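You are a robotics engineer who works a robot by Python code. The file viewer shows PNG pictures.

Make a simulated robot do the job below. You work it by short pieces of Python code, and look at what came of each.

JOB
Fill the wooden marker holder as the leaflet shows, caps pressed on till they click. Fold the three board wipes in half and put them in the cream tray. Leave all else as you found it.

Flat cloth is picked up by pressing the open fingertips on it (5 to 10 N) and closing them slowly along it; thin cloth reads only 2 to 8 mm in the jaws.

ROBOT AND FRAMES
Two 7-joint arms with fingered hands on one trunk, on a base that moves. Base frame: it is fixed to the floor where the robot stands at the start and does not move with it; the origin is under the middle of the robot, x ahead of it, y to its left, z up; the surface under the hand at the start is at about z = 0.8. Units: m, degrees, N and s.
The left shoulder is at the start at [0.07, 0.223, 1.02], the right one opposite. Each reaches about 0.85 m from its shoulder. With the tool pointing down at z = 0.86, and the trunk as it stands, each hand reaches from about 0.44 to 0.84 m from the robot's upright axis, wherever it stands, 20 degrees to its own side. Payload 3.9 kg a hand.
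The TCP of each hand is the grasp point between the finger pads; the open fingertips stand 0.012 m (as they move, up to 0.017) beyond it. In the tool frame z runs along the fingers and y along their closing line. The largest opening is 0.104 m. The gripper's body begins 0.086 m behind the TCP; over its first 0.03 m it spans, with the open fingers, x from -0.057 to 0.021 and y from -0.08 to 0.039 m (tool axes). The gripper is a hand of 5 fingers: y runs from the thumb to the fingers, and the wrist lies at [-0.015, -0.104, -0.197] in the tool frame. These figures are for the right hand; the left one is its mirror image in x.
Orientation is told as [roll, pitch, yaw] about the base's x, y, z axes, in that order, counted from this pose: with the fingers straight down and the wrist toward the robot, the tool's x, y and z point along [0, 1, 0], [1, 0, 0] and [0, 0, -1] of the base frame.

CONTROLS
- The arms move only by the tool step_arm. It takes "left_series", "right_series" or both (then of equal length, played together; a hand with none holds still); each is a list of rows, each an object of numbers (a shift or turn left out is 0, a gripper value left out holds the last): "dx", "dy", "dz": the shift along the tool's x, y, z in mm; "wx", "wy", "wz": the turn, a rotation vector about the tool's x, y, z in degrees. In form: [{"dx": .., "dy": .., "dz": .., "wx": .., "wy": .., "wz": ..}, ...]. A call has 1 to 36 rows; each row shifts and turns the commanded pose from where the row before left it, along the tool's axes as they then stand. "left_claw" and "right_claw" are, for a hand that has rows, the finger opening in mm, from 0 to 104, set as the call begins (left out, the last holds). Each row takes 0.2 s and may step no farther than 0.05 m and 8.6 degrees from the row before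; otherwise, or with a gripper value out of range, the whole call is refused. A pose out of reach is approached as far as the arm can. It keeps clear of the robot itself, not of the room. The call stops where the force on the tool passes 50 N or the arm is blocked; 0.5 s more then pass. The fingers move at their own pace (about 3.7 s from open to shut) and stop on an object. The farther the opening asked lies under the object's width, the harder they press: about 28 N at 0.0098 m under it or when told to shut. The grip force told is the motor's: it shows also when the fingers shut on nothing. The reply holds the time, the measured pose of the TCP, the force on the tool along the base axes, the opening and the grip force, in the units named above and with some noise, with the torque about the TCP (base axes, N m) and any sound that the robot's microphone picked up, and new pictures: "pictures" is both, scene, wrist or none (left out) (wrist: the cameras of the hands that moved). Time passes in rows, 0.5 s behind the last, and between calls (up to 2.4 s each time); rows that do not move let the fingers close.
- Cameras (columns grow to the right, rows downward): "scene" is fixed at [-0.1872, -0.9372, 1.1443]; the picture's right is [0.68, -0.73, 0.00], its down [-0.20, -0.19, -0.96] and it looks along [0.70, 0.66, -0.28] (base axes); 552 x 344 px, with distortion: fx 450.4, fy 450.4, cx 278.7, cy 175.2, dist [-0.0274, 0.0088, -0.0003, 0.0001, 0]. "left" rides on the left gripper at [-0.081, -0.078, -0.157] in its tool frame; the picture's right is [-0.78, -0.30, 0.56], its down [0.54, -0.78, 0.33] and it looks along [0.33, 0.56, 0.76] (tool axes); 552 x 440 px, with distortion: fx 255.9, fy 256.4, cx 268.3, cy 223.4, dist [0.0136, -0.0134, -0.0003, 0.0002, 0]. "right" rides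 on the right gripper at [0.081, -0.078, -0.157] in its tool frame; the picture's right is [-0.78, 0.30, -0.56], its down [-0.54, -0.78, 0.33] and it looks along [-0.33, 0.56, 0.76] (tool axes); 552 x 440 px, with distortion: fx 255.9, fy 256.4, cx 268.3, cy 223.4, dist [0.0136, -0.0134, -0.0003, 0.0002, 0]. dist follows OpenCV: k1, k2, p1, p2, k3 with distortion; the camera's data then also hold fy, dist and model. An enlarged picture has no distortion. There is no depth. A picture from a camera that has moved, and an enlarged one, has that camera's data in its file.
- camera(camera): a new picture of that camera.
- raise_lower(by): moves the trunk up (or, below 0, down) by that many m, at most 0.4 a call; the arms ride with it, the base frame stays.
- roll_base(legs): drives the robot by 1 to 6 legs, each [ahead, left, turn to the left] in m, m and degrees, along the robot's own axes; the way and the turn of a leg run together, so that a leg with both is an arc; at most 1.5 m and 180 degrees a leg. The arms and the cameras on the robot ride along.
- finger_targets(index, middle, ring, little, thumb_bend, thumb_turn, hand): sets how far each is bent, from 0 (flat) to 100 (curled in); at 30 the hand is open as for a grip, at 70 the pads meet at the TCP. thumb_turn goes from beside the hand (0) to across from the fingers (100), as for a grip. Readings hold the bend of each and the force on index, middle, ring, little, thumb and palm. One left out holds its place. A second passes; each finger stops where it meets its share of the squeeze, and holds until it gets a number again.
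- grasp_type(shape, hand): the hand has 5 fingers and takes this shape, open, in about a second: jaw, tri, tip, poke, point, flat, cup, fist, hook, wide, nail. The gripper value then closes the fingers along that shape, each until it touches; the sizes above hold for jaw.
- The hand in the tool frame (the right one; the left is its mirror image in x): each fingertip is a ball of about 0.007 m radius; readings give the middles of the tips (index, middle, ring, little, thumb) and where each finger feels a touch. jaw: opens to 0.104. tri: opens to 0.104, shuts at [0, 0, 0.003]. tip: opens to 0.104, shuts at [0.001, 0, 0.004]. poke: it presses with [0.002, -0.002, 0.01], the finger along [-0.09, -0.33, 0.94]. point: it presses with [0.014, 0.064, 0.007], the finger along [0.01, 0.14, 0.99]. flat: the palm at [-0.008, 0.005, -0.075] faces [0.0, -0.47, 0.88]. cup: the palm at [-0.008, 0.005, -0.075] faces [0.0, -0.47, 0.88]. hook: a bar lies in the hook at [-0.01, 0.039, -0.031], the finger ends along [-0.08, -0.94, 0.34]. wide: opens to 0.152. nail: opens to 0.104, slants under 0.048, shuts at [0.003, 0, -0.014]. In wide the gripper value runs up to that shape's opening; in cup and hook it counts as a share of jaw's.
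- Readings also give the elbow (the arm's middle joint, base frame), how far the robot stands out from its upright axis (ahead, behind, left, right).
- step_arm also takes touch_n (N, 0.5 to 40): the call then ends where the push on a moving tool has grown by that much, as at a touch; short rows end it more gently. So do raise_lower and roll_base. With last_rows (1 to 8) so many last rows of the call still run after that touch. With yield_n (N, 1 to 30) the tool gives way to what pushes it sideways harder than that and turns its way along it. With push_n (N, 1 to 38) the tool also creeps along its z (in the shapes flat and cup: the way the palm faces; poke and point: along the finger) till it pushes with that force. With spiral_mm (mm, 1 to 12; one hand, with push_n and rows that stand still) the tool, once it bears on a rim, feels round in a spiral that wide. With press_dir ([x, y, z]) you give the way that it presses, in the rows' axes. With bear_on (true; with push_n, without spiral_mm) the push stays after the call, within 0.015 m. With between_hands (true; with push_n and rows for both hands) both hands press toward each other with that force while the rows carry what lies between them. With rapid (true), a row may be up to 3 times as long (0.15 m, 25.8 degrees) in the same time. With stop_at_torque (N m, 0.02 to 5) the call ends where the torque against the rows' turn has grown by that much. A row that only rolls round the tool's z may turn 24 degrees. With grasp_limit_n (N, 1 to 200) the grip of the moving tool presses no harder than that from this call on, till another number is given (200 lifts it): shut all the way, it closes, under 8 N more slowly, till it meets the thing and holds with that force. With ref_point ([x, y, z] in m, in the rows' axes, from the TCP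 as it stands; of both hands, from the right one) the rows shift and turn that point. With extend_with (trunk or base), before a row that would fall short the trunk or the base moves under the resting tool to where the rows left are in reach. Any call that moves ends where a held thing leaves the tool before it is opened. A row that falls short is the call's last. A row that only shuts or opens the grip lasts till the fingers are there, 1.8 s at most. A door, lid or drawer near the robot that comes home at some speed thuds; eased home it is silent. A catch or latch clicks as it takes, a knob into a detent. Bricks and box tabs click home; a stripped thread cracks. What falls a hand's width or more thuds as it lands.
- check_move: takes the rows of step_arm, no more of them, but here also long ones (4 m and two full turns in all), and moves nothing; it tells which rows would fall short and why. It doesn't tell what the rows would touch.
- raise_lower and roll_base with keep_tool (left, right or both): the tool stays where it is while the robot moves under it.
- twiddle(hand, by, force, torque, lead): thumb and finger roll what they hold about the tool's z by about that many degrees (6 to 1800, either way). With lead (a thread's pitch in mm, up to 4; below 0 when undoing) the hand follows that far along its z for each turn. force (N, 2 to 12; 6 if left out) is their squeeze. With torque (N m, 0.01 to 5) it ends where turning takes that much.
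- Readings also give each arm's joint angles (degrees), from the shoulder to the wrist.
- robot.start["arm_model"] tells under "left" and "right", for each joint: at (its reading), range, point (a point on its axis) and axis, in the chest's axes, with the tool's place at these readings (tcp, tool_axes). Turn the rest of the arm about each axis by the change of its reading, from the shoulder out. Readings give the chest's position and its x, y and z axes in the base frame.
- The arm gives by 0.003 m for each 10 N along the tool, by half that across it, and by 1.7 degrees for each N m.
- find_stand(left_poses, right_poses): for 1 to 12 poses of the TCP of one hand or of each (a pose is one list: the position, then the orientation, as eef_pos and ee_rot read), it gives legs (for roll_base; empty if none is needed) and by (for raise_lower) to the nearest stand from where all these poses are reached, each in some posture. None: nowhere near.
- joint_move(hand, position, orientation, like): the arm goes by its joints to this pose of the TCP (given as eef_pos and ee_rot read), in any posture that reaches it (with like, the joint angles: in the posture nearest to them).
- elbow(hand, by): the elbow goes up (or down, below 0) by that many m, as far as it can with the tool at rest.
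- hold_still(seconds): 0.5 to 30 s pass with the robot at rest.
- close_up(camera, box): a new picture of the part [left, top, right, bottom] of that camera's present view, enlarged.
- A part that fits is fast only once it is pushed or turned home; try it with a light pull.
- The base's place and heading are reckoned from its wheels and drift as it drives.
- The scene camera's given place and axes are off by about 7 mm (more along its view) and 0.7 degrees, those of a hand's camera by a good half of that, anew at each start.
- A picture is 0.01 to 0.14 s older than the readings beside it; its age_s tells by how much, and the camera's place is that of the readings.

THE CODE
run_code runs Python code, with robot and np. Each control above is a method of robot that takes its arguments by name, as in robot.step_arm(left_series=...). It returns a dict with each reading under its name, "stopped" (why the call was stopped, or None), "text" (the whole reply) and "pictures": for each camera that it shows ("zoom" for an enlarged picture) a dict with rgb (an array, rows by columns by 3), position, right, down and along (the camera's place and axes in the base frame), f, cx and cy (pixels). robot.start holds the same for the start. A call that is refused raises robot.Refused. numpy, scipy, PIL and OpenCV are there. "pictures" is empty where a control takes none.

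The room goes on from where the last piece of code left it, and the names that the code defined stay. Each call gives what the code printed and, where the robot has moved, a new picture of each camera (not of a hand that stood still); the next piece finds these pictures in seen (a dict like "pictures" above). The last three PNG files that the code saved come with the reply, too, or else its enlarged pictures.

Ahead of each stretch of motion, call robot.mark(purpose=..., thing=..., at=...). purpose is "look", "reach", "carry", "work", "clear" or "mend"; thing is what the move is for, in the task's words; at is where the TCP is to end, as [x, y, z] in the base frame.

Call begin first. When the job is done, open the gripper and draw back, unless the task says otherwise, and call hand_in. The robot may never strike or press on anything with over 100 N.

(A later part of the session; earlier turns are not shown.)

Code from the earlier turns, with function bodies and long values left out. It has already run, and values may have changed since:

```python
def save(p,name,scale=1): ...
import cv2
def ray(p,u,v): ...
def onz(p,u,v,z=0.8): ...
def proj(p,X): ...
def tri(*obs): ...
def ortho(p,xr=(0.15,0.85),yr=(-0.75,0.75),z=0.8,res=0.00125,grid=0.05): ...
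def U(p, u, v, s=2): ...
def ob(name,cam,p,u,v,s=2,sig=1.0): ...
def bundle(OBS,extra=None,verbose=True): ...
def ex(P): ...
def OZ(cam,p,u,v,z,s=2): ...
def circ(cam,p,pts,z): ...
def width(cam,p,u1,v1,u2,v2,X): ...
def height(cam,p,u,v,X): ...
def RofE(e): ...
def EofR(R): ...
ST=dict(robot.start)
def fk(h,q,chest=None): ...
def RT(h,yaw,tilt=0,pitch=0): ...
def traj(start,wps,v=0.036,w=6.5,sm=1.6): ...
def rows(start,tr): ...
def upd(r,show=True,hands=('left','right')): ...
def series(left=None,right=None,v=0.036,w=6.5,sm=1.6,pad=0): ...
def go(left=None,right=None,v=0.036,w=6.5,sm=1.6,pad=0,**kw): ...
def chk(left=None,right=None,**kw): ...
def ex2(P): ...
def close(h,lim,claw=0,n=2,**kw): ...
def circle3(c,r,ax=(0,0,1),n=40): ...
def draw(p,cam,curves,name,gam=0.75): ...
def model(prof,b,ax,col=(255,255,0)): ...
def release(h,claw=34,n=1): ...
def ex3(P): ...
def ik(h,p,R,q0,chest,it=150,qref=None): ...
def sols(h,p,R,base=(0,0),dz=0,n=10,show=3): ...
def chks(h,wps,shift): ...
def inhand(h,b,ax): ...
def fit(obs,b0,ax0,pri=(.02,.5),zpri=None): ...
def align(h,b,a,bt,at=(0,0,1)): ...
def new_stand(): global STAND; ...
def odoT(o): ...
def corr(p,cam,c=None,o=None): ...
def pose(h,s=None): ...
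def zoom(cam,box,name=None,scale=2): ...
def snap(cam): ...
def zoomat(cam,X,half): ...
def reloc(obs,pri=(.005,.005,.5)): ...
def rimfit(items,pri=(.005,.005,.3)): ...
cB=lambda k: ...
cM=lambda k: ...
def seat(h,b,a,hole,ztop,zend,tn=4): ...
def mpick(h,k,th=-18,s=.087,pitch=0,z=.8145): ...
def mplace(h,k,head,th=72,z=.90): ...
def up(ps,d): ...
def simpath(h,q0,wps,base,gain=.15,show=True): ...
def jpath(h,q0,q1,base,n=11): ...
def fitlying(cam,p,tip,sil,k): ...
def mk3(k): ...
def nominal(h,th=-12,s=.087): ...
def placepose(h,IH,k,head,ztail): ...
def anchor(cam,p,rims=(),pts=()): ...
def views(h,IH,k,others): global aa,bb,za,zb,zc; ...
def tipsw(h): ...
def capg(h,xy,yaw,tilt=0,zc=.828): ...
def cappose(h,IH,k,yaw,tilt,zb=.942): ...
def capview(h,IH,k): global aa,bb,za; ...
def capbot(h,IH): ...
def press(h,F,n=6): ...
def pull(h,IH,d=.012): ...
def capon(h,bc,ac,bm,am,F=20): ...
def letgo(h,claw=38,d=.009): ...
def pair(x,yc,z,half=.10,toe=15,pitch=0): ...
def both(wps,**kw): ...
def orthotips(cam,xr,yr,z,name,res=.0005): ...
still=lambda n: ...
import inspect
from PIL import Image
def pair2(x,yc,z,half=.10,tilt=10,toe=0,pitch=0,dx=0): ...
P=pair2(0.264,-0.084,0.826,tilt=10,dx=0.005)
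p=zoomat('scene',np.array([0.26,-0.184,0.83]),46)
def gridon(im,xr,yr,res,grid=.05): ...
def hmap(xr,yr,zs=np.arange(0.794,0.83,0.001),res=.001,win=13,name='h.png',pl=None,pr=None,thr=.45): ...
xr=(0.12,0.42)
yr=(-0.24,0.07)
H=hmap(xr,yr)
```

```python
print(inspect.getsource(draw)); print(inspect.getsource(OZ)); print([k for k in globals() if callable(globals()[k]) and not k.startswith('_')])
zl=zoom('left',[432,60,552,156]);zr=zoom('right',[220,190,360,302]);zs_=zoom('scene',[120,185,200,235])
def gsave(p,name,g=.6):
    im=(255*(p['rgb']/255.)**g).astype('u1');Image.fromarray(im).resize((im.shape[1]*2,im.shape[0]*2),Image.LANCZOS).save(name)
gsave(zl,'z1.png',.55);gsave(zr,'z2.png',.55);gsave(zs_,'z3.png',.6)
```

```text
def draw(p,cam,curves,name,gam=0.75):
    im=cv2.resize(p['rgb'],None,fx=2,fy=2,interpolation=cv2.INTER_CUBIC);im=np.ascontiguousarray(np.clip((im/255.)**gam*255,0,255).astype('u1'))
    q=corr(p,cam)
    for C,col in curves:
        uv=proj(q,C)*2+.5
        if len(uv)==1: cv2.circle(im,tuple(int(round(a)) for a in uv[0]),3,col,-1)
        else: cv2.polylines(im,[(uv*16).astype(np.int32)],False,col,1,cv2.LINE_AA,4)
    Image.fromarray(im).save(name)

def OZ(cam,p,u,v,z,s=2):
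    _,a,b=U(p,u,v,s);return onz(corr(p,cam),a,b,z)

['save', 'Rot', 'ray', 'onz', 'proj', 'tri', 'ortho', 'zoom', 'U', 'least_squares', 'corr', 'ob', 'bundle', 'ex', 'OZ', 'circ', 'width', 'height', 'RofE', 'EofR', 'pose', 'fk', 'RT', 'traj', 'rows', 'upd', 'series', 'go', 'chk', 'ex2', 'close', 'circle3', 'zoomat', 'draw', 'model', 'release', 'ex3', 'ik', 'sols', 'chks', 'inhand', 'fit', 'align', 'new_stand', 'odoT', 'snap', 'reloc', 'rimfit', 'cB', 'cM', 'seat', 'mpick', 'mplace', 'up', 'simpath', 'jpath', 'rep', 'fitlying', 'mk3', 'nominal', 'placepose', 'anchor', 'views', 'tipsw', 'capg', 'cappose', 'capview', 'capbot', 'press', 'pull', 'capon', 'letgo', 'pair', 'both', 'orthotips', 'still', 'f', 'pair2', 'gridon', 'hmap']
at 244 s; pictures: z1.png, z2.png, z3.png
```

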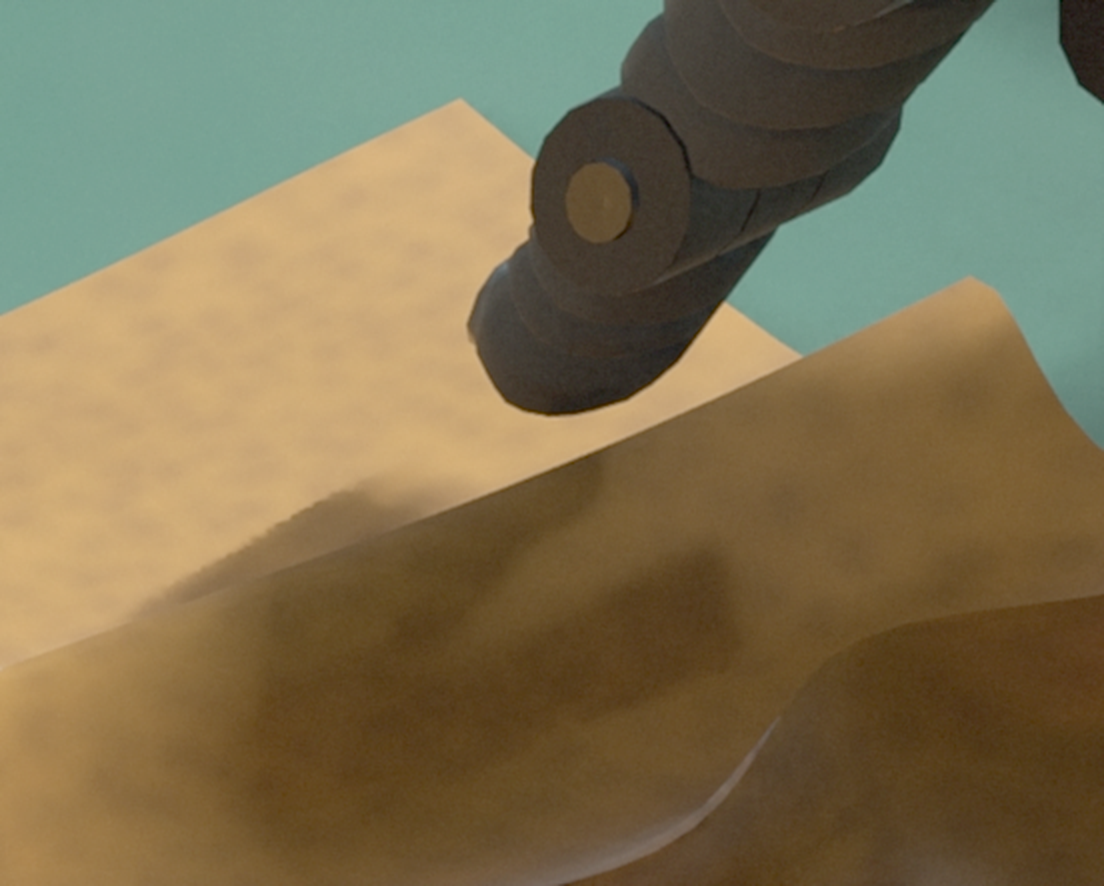

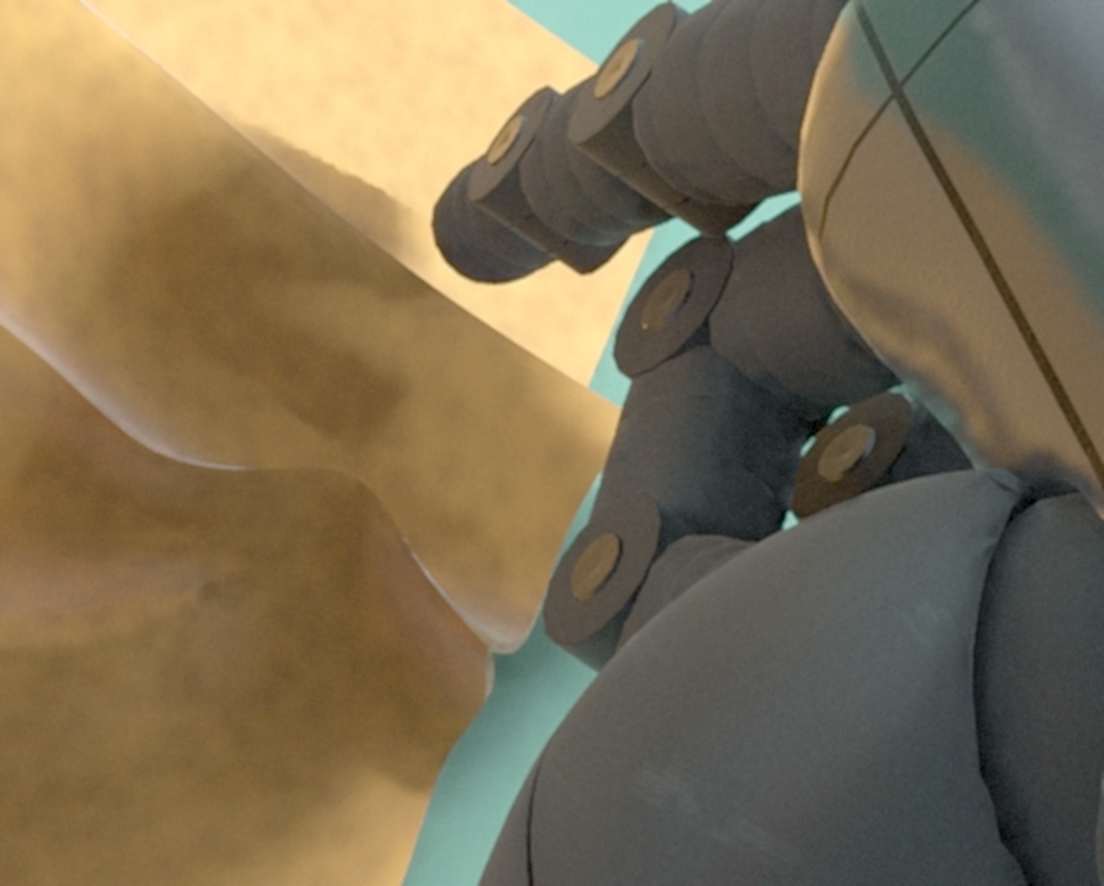

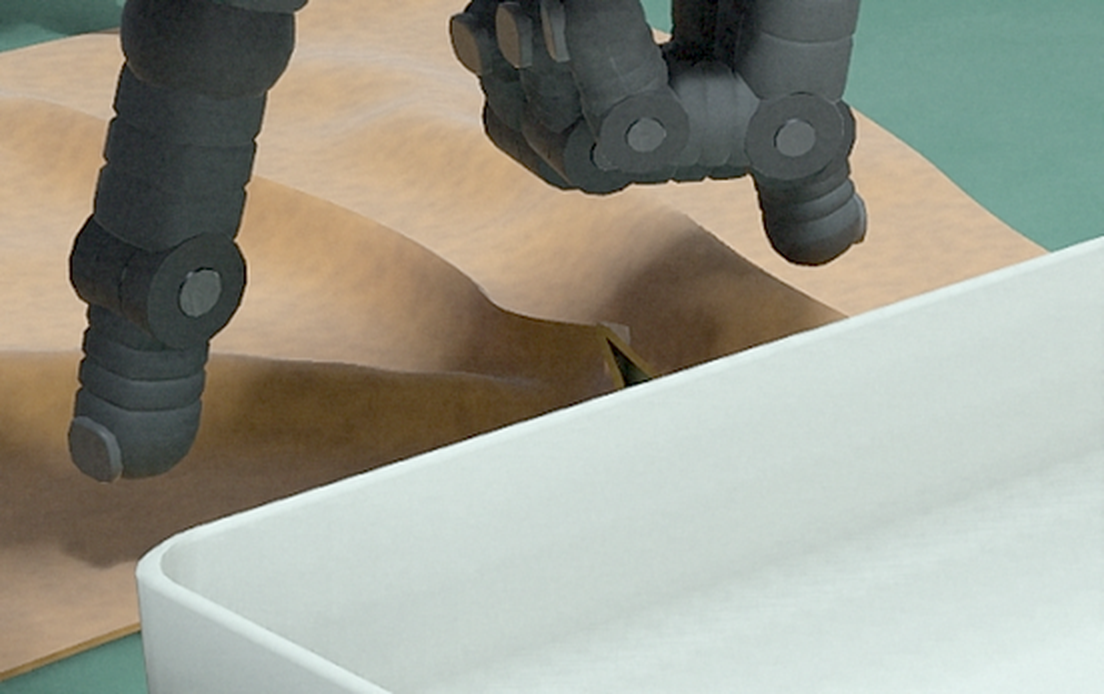

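```python
def T2(*obs):
    A=np.zeros((3,3));b=np.zeros(3);R=[]
    for cam,p,u,v in obs:
        _,a,c=U(p,u,v);q=corr(p,cam);d=ray(q,a,c);d=np.array(d,float).ravel()[:3];d/=np.linalg.norm(d);M=np.eye(3)-np.outer(d,d);A+=M;b+=M@q['position'];R.append((M,q['position']))
    X=np.linalg.solve(A,b);return X.round(4),[round(float(np.linalg.norm(M@(X-o)))*1000,1) for M,o in R]
print('apex',T2(('scene',zs_,608,330),('right',zr,492,655)))
print('root',T2(('scene',zs_,497,305),('right',zr,360,480),('left',zl,850,645)))
print('root',T2(('right',zr,360,480),('left',zl,850,645)))
for z in(0.802,0.812,0.816):print(z,OZ('left',zl,975,280,z))
print('near foot',OZ('right',zr,450,755,0.802),'far corner',OZ('left',zl,460,100,0.802))
```

```text
apex (array([ 0., -0.,  0.]), [0.0, 0.0])
root (array([ 0., -0.,  0.]), [0.0, 0.0, 0.0])
root (array([ 0., -0.,  0.]), [0.0, 0.0])
0.802 [ 0.3114 -0.2199  0.802 ]
0.812 [ 0.3051 -0.2104  0.812 ]
0.816 [ 0.3025 -0.2065  0.816 ]
near foot [ 0.2648 -0.2051  0.802 ] far corner [ 0.3566 -0.2118  0.802 ]
at 244 s; pictures: none, as the robot has not moved
```

```python
def T2(*obs):
    X,e=tri(*[(corr(p,cam),)+U(p,u,v)[1:] for cam,p,u,v in obs]);return X.round(4),e
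print('apex',T2(('scene',zs_,608,330),('right',zr,492,655)))
print('root',T2(('scene',zs_,497,305),('right',zr,360,480),('left',zl,850,645)))
print('root',T2(('right',zr,360,480),('left',zl,850,645)))
print('idx tip',T2(('right',zr,478,232),('left',zl,550,345),('scene',zs_,808,222)))
```

```text
apex (array([ 0.2673, -0.1986,  0.822 ]), [0.2, 0.2])
root (array([ 0.2724, -0.1746,  0.8228]), [8.2, 6.4, 3.9])
root (array([ 0.2828, -0.1827,  0.8114]), [0.9, 0.9])
idx tip (array([ 0.3127, -0.1821,  0.8214]), [1.0, 1.0, 0.5])
at 244 s; pictures: none, as the robot has not moved
```

```python
def ft(h,**k):
    r=robot.finger_targets(hand=h,**k);upd(r,hands=[h]);t=np.array(r[h+'_fingertips']);print('   idx',t[0],'th',t[4],r[h+'_bend']);return r
def lever(h,T0,F0):
    F=np.array(ST[h+'_ft_force'])-F0;T=np.array(ST[h+'_wrist_torque'])-T0
    print(h,'dF',F.round(1),'dT',T.round(2),'load at x =',round(float(-(T[1]+0.011*F[0])/max(F[2],.5)),4))
robot.mark(purpose='reach',thing='orange board wipe',at=[0.250,0.016,0.813])
ft('left',index=38.5,thumb_bend=70)
R=RT('left',0,10)
r=go(left=[(np.array([0.250,0.017,0.822]),R),(np.array([0.250,0.017,0.8165]),R,0.006)])
F0l=np.array(ST['left_ft_force']);T0l=np.array(ST['left_wrist_torque'])
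r=press('left',7,n=5);lever('left',T0l,F0l);tipsw('left')
p=zoomat('right',np.array([0.27,0.016,0.81]),70);save(p,'z1.png',2)
p=zoomat('left',np.array([0.27,0.016,0.81]),90);save(p,'z2.png',2)
```

```text
t 244.9 stopped: None base [-0.2399, -0.2492, -0.4] chest [-0.2671, -0.2496, 1.2324]
  left [0.2684, 0.0184, 0.8261] [-10.0, 0.0, 0.0] F [-0.1, 0.1, -0.4] T [-0.03, -0.03, -0.02] w 0.0612 g 0.1 ff [0.0, 0.0, 0.0, 0.0, 0.1, 0.0] 
     q [38.0, 53.5, -56.3, 95.3, 41.5, -47.1, 47.3] el [-0.09, 0.224, 1.074]
  extra {'left_mean force': [-0.16, 0.3, -0.42], 'right_mean force': [0.66, -0.57, 0.39]}
   idx [-0.0062  0.0509  0.0053] th [-0.0024 -0.0261  0.0061] [34.0, 93.0, 95.0, 96.0, 37.0, 99.0]
t 246.3 stopped: None base [-0.2399, -0.2492, -0.4] chest [-0.2672, -0.2496, 1.2324]
  left [0.2509, 0.0189, 0.8161] [-10.0, 0.0, 0.0] F [-0.1, 0.3, -0.3] T [-0.04, -0.02, -0.04] w 0.0453 g 0.0 ff [0.0, 0.0, 0.0, 0.1, 0.0, 0.1] 
     q [35.0, 55.0, -56.0, 97.8, 39.0, -46.0, 49.8] el [-0.102, 0.229, 1.073]
  extra {"left joints allow a turn about the tool's z of": [20.0, -160.0]}
t 247.6 stopped: None base [-0.24, -0.2492, -0.3] chest [-0.2687, -0.25, 1.2325]
  left [0.2502, 0.0188, 0.8106] [-10.1, -0.1, 0.0] F [-3.8, 0.7, 7.4] T [-0.07, 0.03, -0.05] w 0.0396 g 0.8 ff [0.0, 0.0, 0.0, 0.0, 2.0, 0.0] 
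     q [34.5, 54.5, -56.1, 96.9, 38.7, -45.1, 49.5] el [-0.102, 0.227, 1.07]
  extra {'left_mean force': [-1.5, 0.52, 3.72], 'left_touch': [None, None, None, None, [0.0002, -0.0074, 0.0107]], 'right_mean force': [0.71, -0.58, 0.36], "left joints allow a turn about the tool's z of": [20.0, -170.0]}
["left joints allow a turn about the tool's z of: [20.0, -170.0]"]
left dF [-3.7  0.4  7.7] dT [-0.03  0.05 -0.01] load at x = -0.0012
left [0.25   0.0165 0.8106] [array([0.2981, 0.0099, 0.8081]), array([0.2458, 0.0336, 0.855 ]), array([0.2443, 0.0108, 0.8096])]
at 248 s; pictures: scene, left, z1.png, z2.png
```

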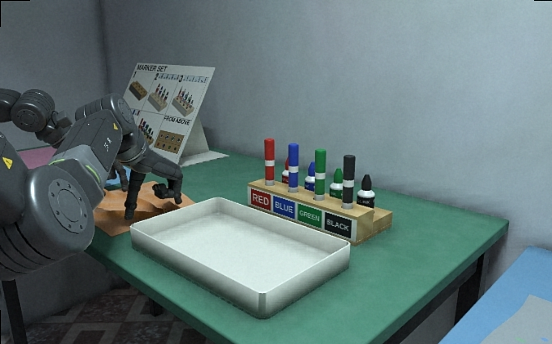

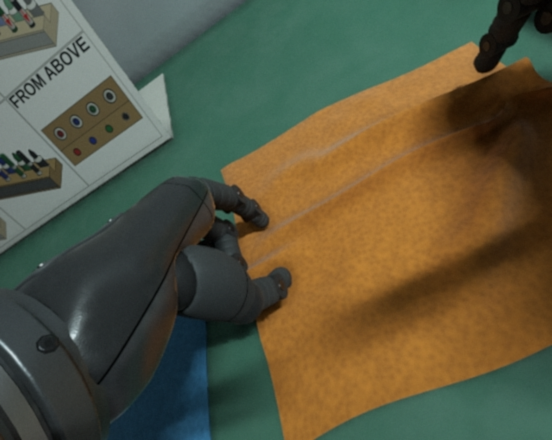

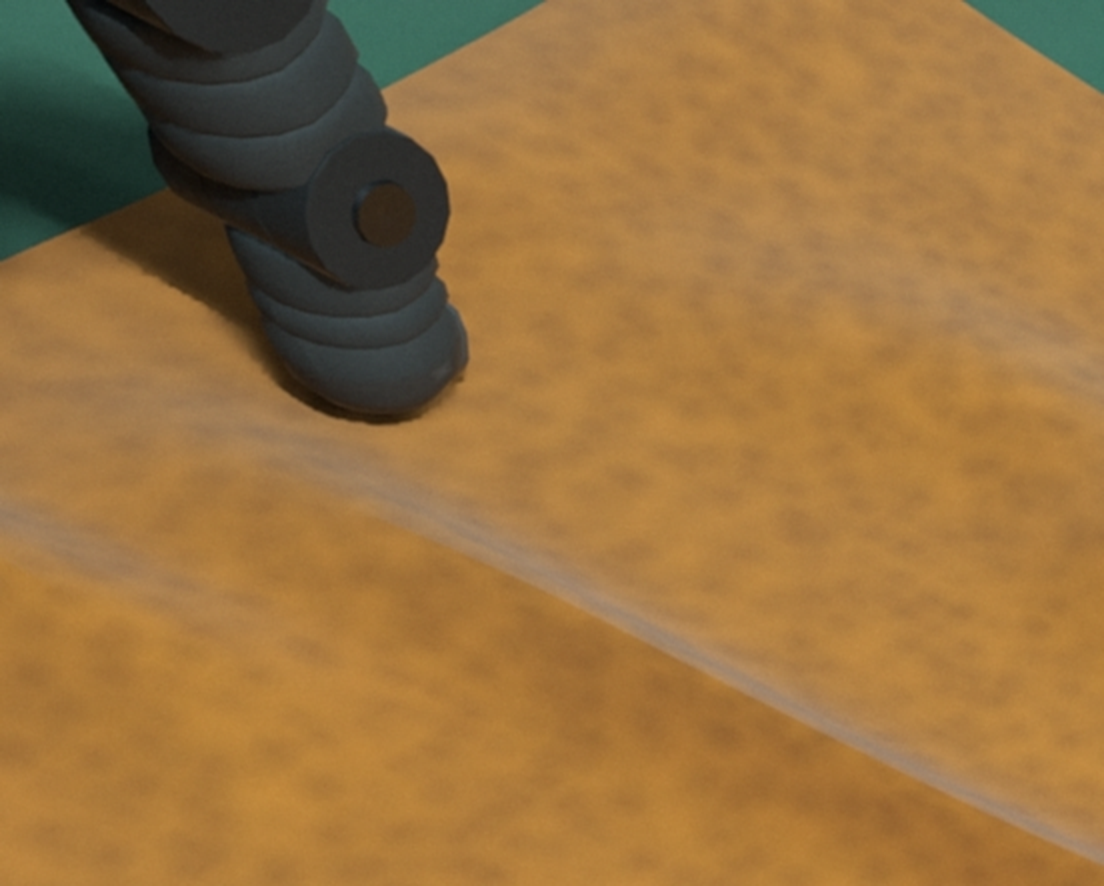

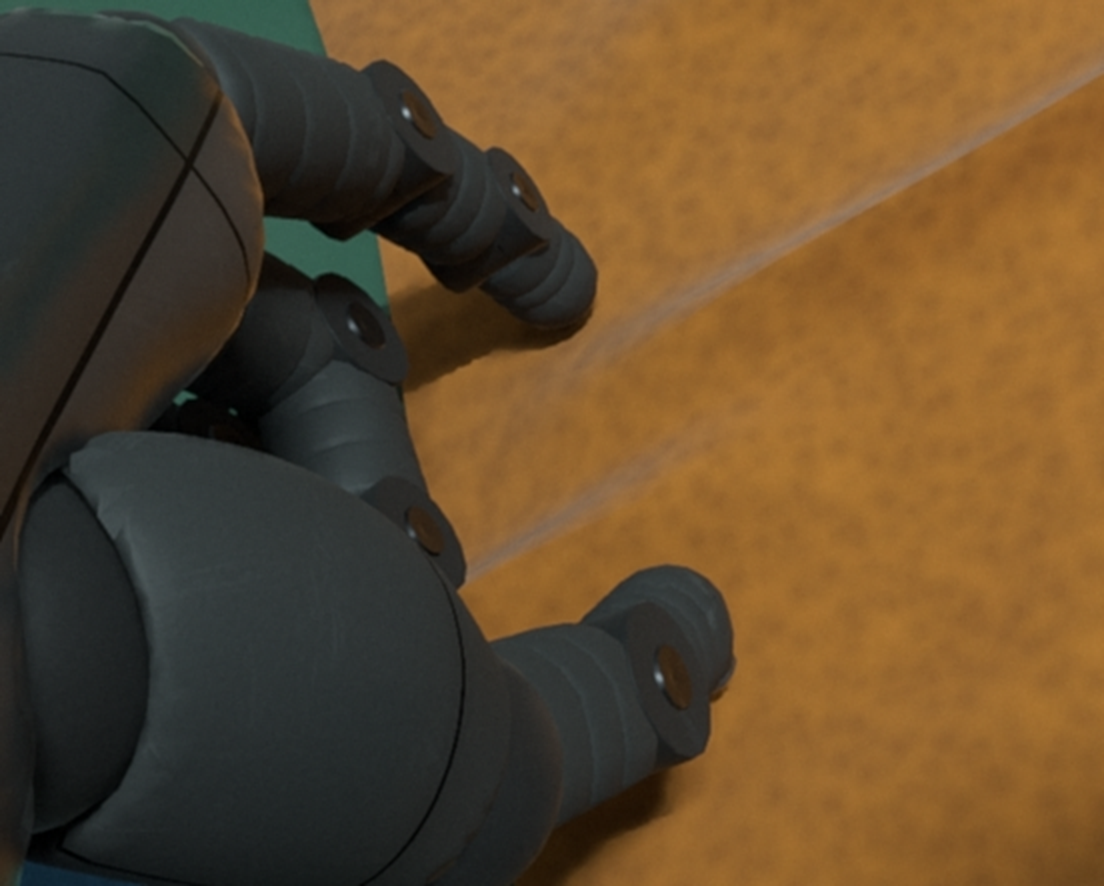

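```python
robot.mark(purpose='work',thing='orange board wipe',at=[0.250,0.016,0.811])
r=robot.step_arm(left_series=[dict(wx=1.2)]);upd(r,hands=['left']);lever('left',T0l,F0l);tipsw('left')
ft('left',index=52);lever('left',T0l,F0l);tipsw('left')
p=zoomat('right',np.array([0.27,0.016,0.81]),70);gsave(p,'z1.png',.8)
p=zoomat('left',np.array([0.27,0.016,0.81]),90);gsave(p,'z2.png',.8)
orthotips('left',(0.12,0.42),(-0.24,0.07),0.802,'o1.png')
```

```text
t 248.3 stopped: None base [-0.24, -0.2492, -0.4] chest [-0.2687, -0.25, 1.2324]
  left [0.2506, 0.0187, 0.8106] [-9.9, 0.5, 0.0] F [-3.1, 0.7, 7.2] T [-0.07, -0.16, -0.03] w 0.0375 g 0.1 ff [0.1, 0.0, 0.0, 0.1, 0.3, 0.1] 
     q [35.0, 54.3, -56.3, 96.6, 39.5, -45.8, 49.0] el [-0.1, 0.227, 1.07]
  extra {"left joints allow a turn about the tool's z of": [20.0, -180.0]}
left dF [-3.   0.4  7.5] dT [-0.03 -0.14  0.01] load at x = 0.0231
left [0.2504 0.0164 0.8106] [array([0.2985, 0.0098, 0.8075]), array([0.2467, 0.0333, 0.8551]), array([0.2448, 0.0107, 0.8096])]
t 249.7 stopped: None base [-0.2399, -0.2492, -0.4] chest [-0.2683, -0.2501, 1.2325]
  left [0.2517, 0.0189, 0.8112] [-10.1, 0.7, 0.0] F [-1.1, 0.4, 7.3] T [-0.08, -0.1, -0.02] w 0.0318 g 1.2 ff [1.1, 0.0, 0.0, 0.0, 0.9, 0.0] 
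     q [35.2, 54.3, -56.3, 96.4, 40.0, -45.8, 48.8] el [-0.1, 0.226, 1.071]
  extra {'left_mean force': [-0.53, 0.68, 7.14], 'left_touch': [[-0.002, 0.0458, 0.0109], None, None, None, [0.0002, -0.0072, 0.0109]], 'right_mean force': [0.72, -0.65, 0.28]}
   idx [-0.0072  0.0405  0.004 ] th [-0.0053 -0.0056  0.0022] [44.0, 93.0, 95.0, 96.0, 73.0, 100.0]
left dF [-1.   0.1  7.6] dT [-0.04 -0.08  0.02] load at x = 0.012
left [0.2515 0.0166 0.8112] [array([0.2919, 0.0087, 0.808 ]), array([0.2479, 0.0337, 0.8556]), array([0.2458, 0.011 , 0.81  ])]
at 250 s; pictures: scene, left, z1.png, z2.png, o1.png
```

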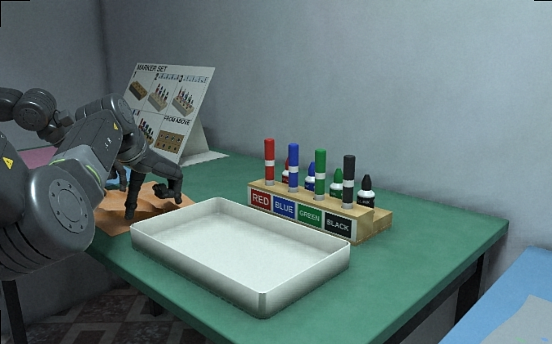

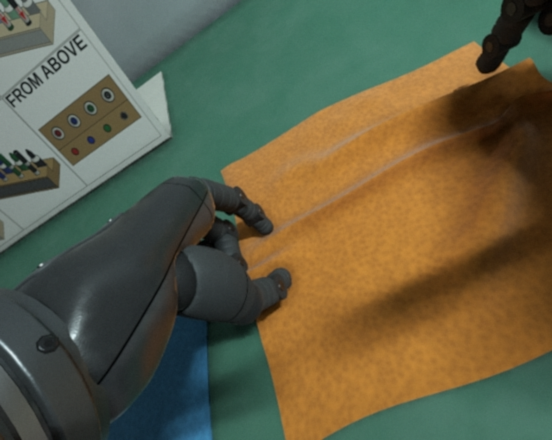

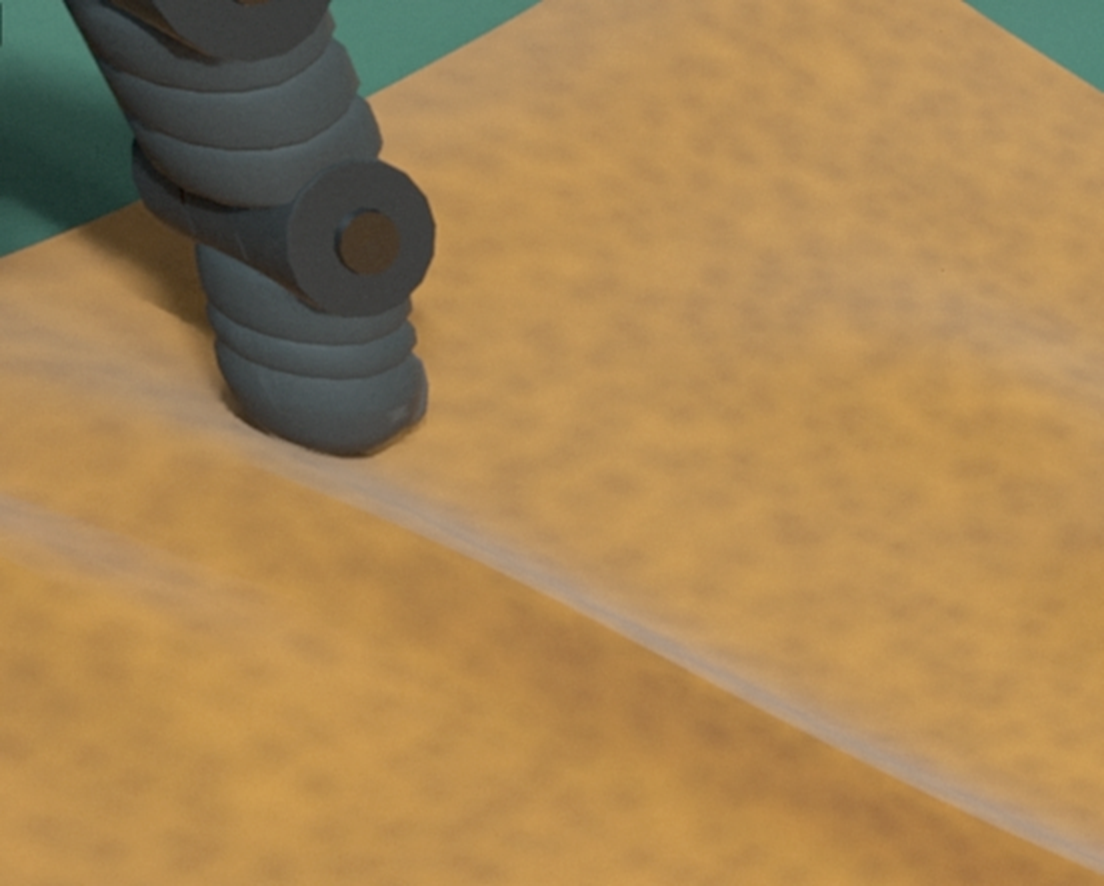

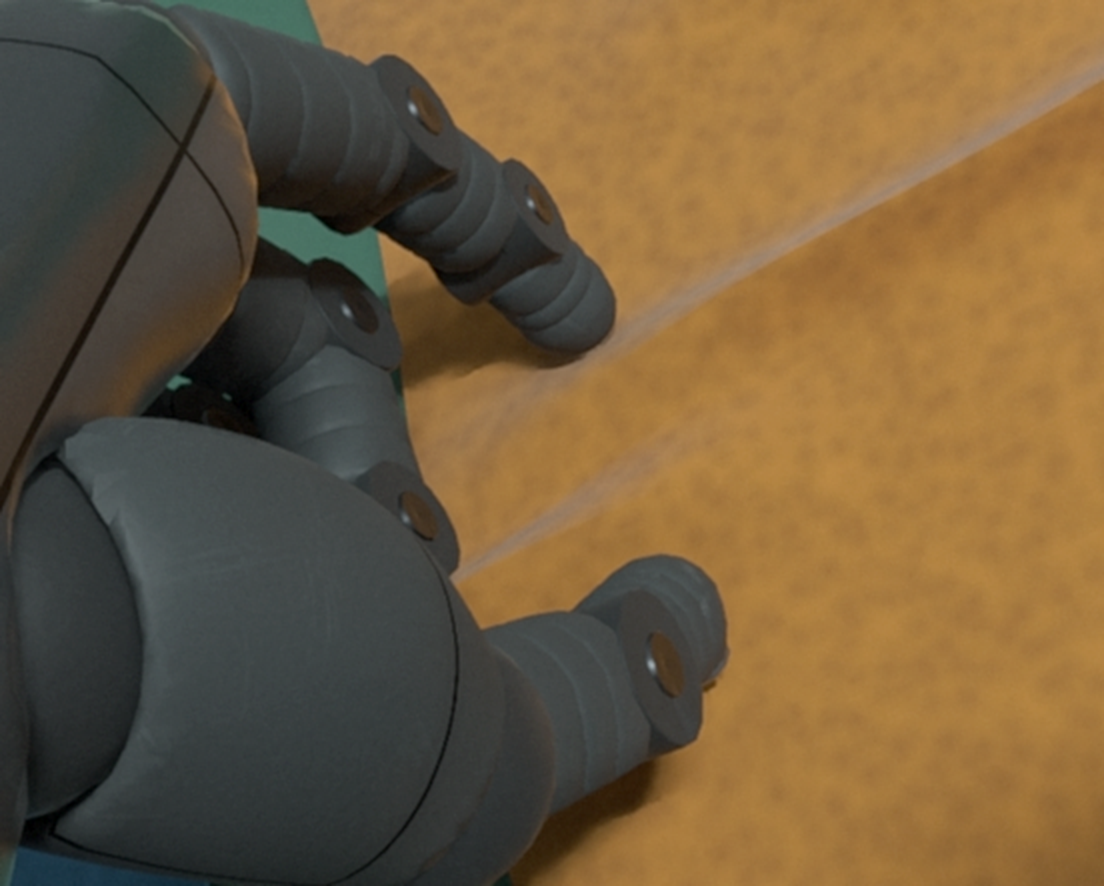

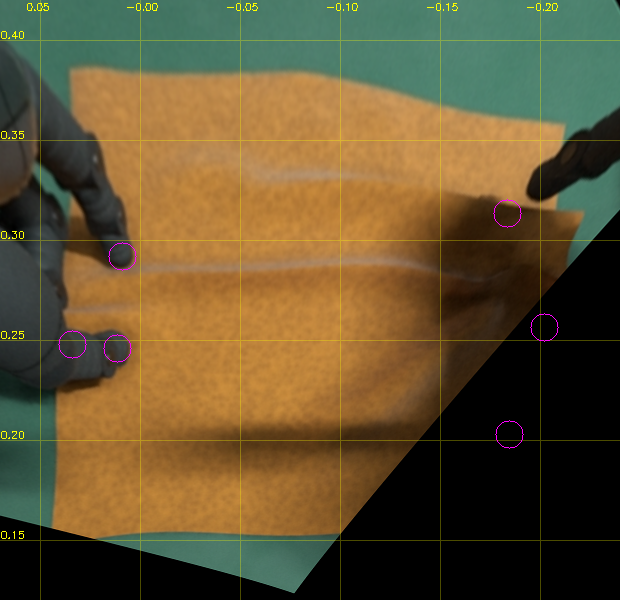

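```python
robot.mark(purpose='mend',thing='orange board wipe',at=[0.243,0.016,0.812])
R=RT('left',0,10)
r=go(left=[(np.array([0.243,0.019,0.8165]),R)])
ft('left',index=22);tipsw('left')
r=robot.hold_still(seconds=0.5);upd(r,hands=['left']);print(ST['left_fingertips'],ST['left_bend']);tipsw('left')
p=zoomat('right',np.array([0.30,0.016,0.81]),50);gsave(p,'z1.png',.8)
```

```text
t 250.7 stopped: None base [-0.2399, -0.2492, -0.4] chest [-0.2675, -0.2495, 1.2324]
  left [0.2418, 0.0213, 0.8116] [-10.1, 0.4, 0.1] F [0.0, 0.1, -0.2] T [-0.03, -0.06, -0.02] w 0.0297 g 0.0 ff [0.0, 0.0, 0.0, 0.0, 0.1, 0.1] 
     q [33.6, 55.8, -55.8, 98.8, 38.6, -45.6, 50.4] el [-0.108, 0.232, 1.073]
  extra {"left joints allow a turn about the tool's z of": [20.0, -160.0]}
t 251.9 stopped: None base [-0.2399, -0.2492, -0.4] chest [-0.2673, -0.2495, 1.2324]
  left [0.2422, 0.021, 0.8117] [-10.1, 0.5, 0.1] F [0.0, 0.2, -0.5] T [-0.04, -0.04, -0.04] w 0.042 g 0.1 ff [0.1, 0.0, 0.0, 0.0, 0.1, 0.1] 
     q [33.7, 55.8, -55.8, 98.7, 38.7, -45.7, 50.3] el [-0.108, 0.232, 1.073]
  extra {'left_mean force': [0.02, 0.11, -0.34], 'right_mean force': [0.7, -0.72, 0.29]}
   idx [-0.0056  0.0498  0.0024] th [-0.0061 -0.0078  0.0029] [38.0, 93.0, 95.0, 96.0, 70.0, 99.0]
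left [0.242  0.0187 0.8117] [array([0.2917, 0.0127, 0.8099]), array([0.2383, 0.0358, 0.8561]), array([0.2341, 0.0122, 0.81  ])]
t 252.4 stopped: None base [-0.2399, -0.2492, -0.4] chest [-0.2673, -0.2496, 1.2324]
  left [0.2422, 0.021, 0.8117] [-10.1, 0.5, 0.1] F [0.0, 0.3, -0.4] T [-0.04, -0.04, -0.04] w 0.0447 g 0.1 ff [0.0, 0.1, 0.1, 0.0, 0.0, 0.0] 
     q [33.7, 55.8, -55.8, 98.7, 38.7, -45.6, 50.3] el [-0.107, 0.232, 1.073]
  extra {'left_mean force': [-0.02, 0.12, -0.37], 'right_mean force': [0.69, -0.72, 0.28]}
[[-0.0061, 0.0517, 0.0019], [0.009, -0.0041, -0.0467], [0.0253, -0.0071, -0.0553], [0.0354, -0.0081, -0.0624], [-0.0061, -0.0078, 0.0029]] [37.0, 93.0, 95.0, 96.0, 70.0, 99.0]
left [0.242  0.0187 0.8117] [array([0.2936, 0.0123, 0.8104]), array([0.2383, 0.0358, 0.8561]), array([0.2341, 0.0122, 0.81  ])]
at 252 s; pictures: scene, left, z1.png
```

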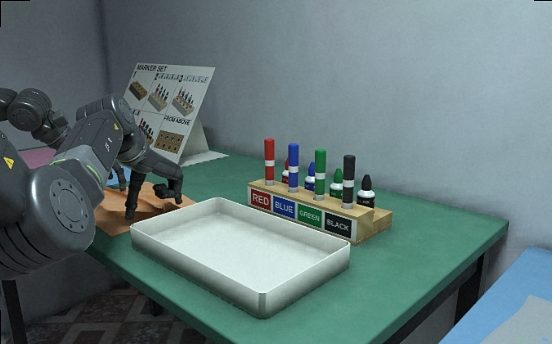

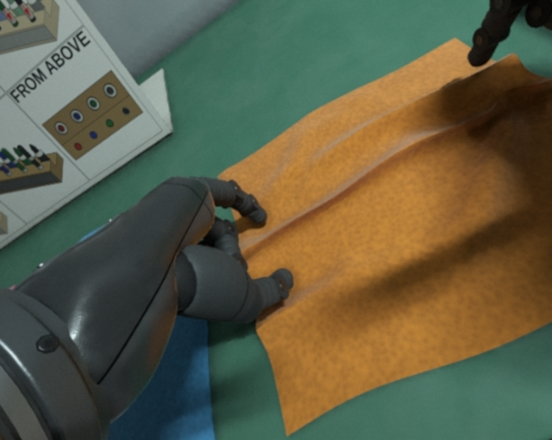

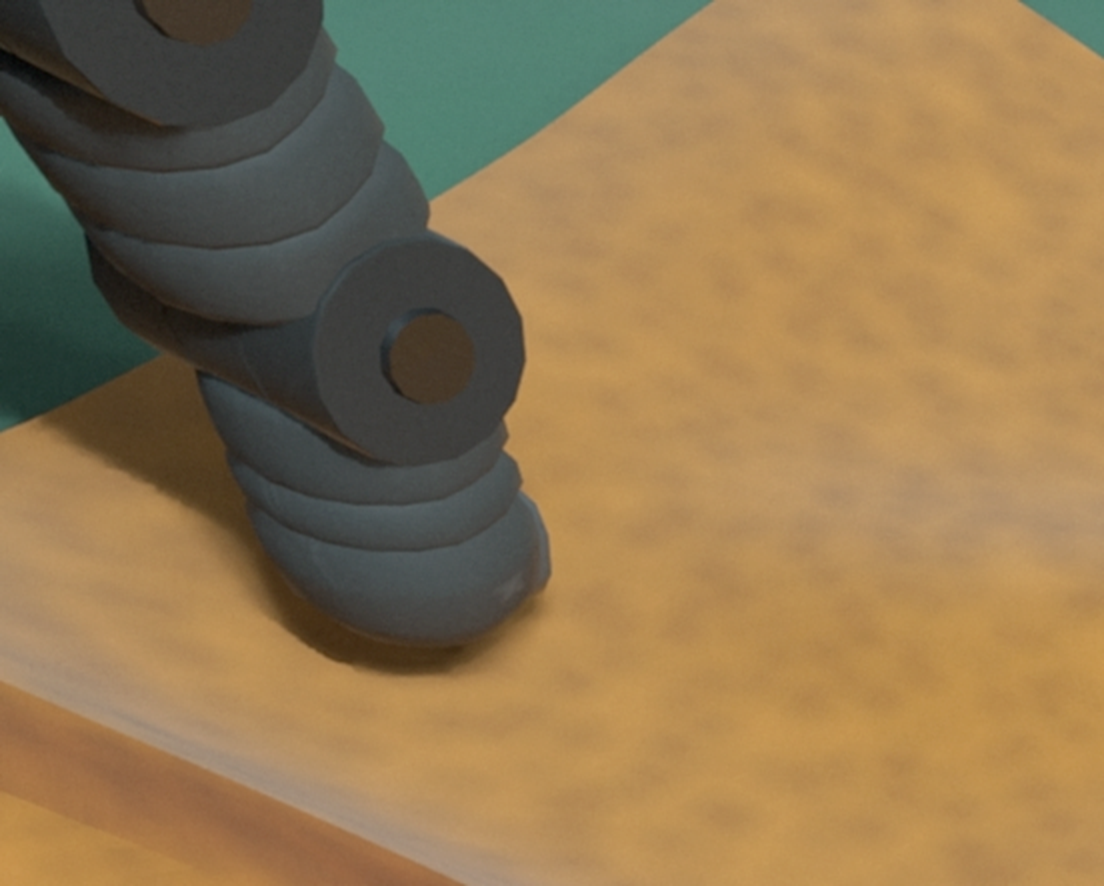

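```python
orthotips('left',(0.12,0.42),(-0.24,0.07),0.802,'o1.png',res=.0004)
p=zoomat('left',np.array([0.27,0.016,0.81]),100);gsave(p,'z2.png',.8)
p=zoom('scene',[90,170,200,240]);gsave(p,'z3.png',.7)
```

```text
at 252 s; pictures: o1.png, z2.png, z3.png
```

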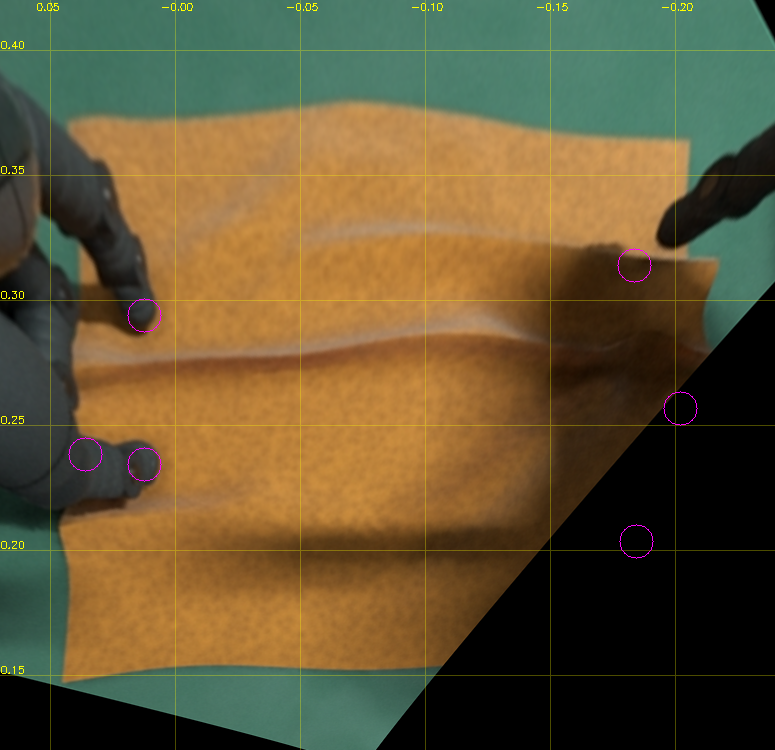

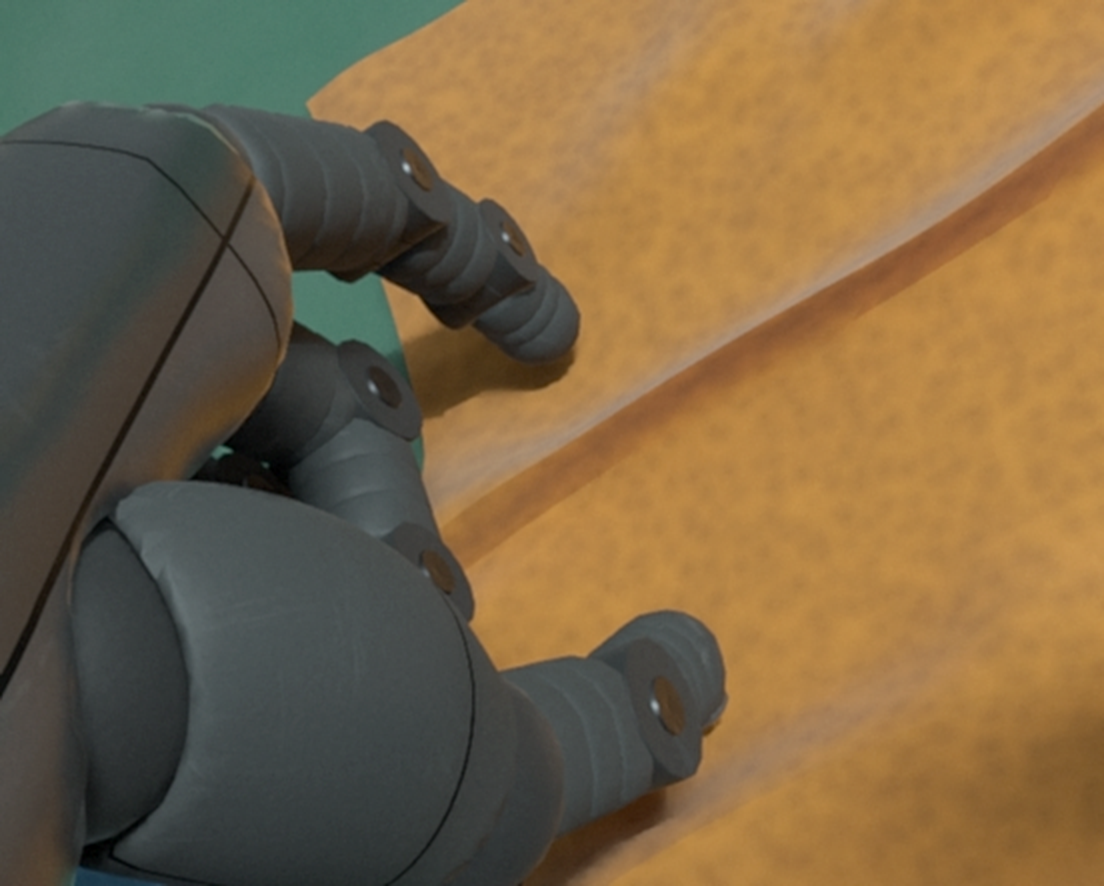

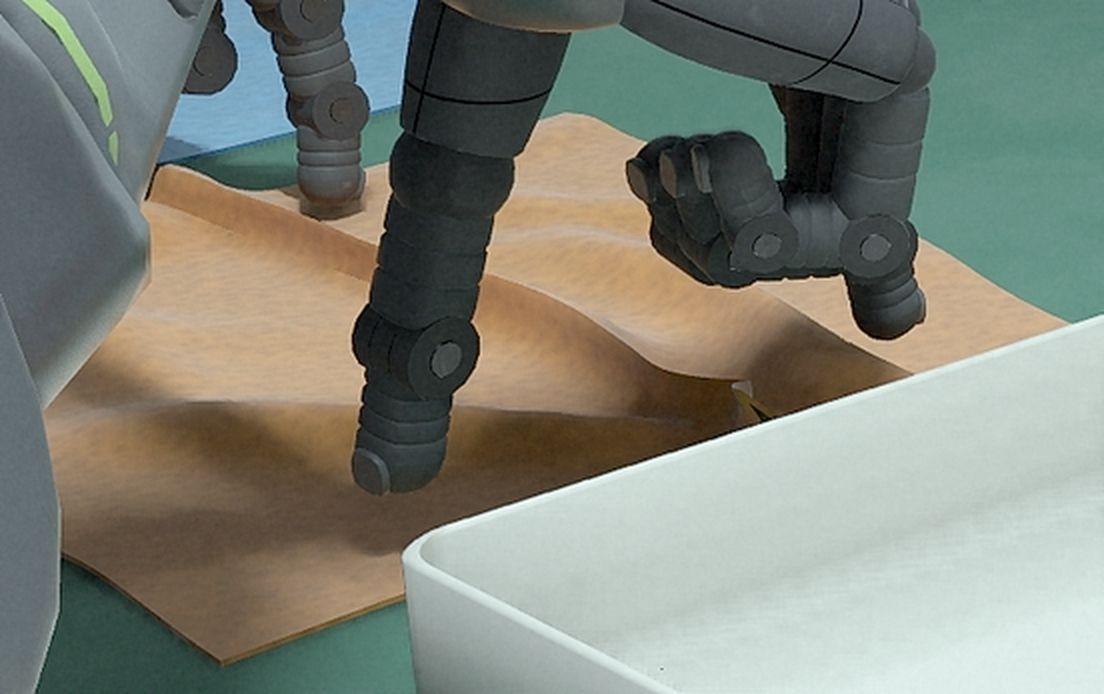

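```python
robot.mark(purpose='work',thing='orange board wipe',at=[0.242,0.018,0.811])
F0l=np.array(ST['left_ft_force']);T0l=np.array(ST['left_wrist_torque'])
p,R=pose('left');d=(R.T@[0,0,-1.]).tolist()
r=robot.step_arm(left_series=[dict(wx=2.0)]+still(3),push_n=5,press_dir=d,grasp_limit_n=14);upd(r,hands=['left']);lever('left',T0l,F0l);tipsw('left');print(ST['left_bend'])
ft('left',index=56);lever('left',T0l,F0l);tipsw('left')
orthotips('left',(0.12,0.42),(-0.24,0.07),0.802,'o1.png',res=.0004)
p=zoomat('left',np.array([0.26,0.016,0.81]),80);gsave(p,'z2.png',.8)
p=zoom('scene',[90,170,200,240]);gsave(p,'z3.png',.7)
```

```text
t 253.7 stopped: None base [-0.2399, -0.2492, -0.4] chest [-0.2681, -0.2498, 1.2324]
  left [0.2424, 0.0217, 0.8111] [-9.8, 2.3, 0.1] F [-1.1, 0.7, 6.1] T [-0.03, 0.05, -0.02] w 0.0525 g 0.1 ff [0.0, 0.0, 0.0, 0.0, 0.2, 0.1] 
     q [35.1, 55.2, -56.4, 97.6, 41.2, -47.2, 48.6] el [-0.103, 0.23, 1.074]
  extra {'left_mean force': [-0.9, 0.77, 5.76], 'right_mean force': [0.71, -0.71, 0.29], "left joints allow a turn about the tool's z of": [140.0, -160.0]}
left dF [-1.1  0.4  6.5] dT [0.01 0.09 0.02] load at x = -0.012
left [0.2422 0.0194 0.8111] [array([0.3018, 0.013 , 0.8098]), array([0.2399, 0.0362, 0.8557]), array([0.2343, 0.0129, 0.8096])]
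[31.0, 93.0, 95.0, 96.0, 72.0, 99.0]
t 254.9 stopped: None base [-0.2399, -0.2493, -0.4] chest [-0.2675, -0.2499, 1.2325]
  left [0.2444, 0.0215, 0.8117] [-9.9, 1.8, 0.1] F [2.3, 0.7, 5.1] T [-0.07, -0.27, 0.0] w 0.0378 g 1.4 ff [2.2, 0.0, 0.0, 0.1, 0.0, 0.0] 
     q [34.9, 55.2, -56.2, 97.6, 40.7, -46.9, 48.9] el [-0.103, 0.23, 1.074]
  extra {'left_mean force': [0.08, 0.7, 5.8], 'left_touch': [[-0.0026, 0.0483, 0.0106], None, None, None, None], 'right_mean force': [0.72, -0.72, 0.3]}
   idx [-0.0067  0.0436  0.0042] th [-0.0058 -0.0087  0.0025] [41.0, 93.0, 95.0, 96.0, 71.0, 99.0]
left dF [2.3 0.4 5.5] dT [-0.03 -0.23  0.04] load at x = 0.0372
left [0.2442 0.0192 0.8117] [array([0.2876, 0.0119, 0.8073]), array([0.2415, 0.0361, 0.8563]), array([0.2354, 0.0131, 0.8105])]
at 255 s; pictures: scene, left, o1.png, z2.png, z3.png
```

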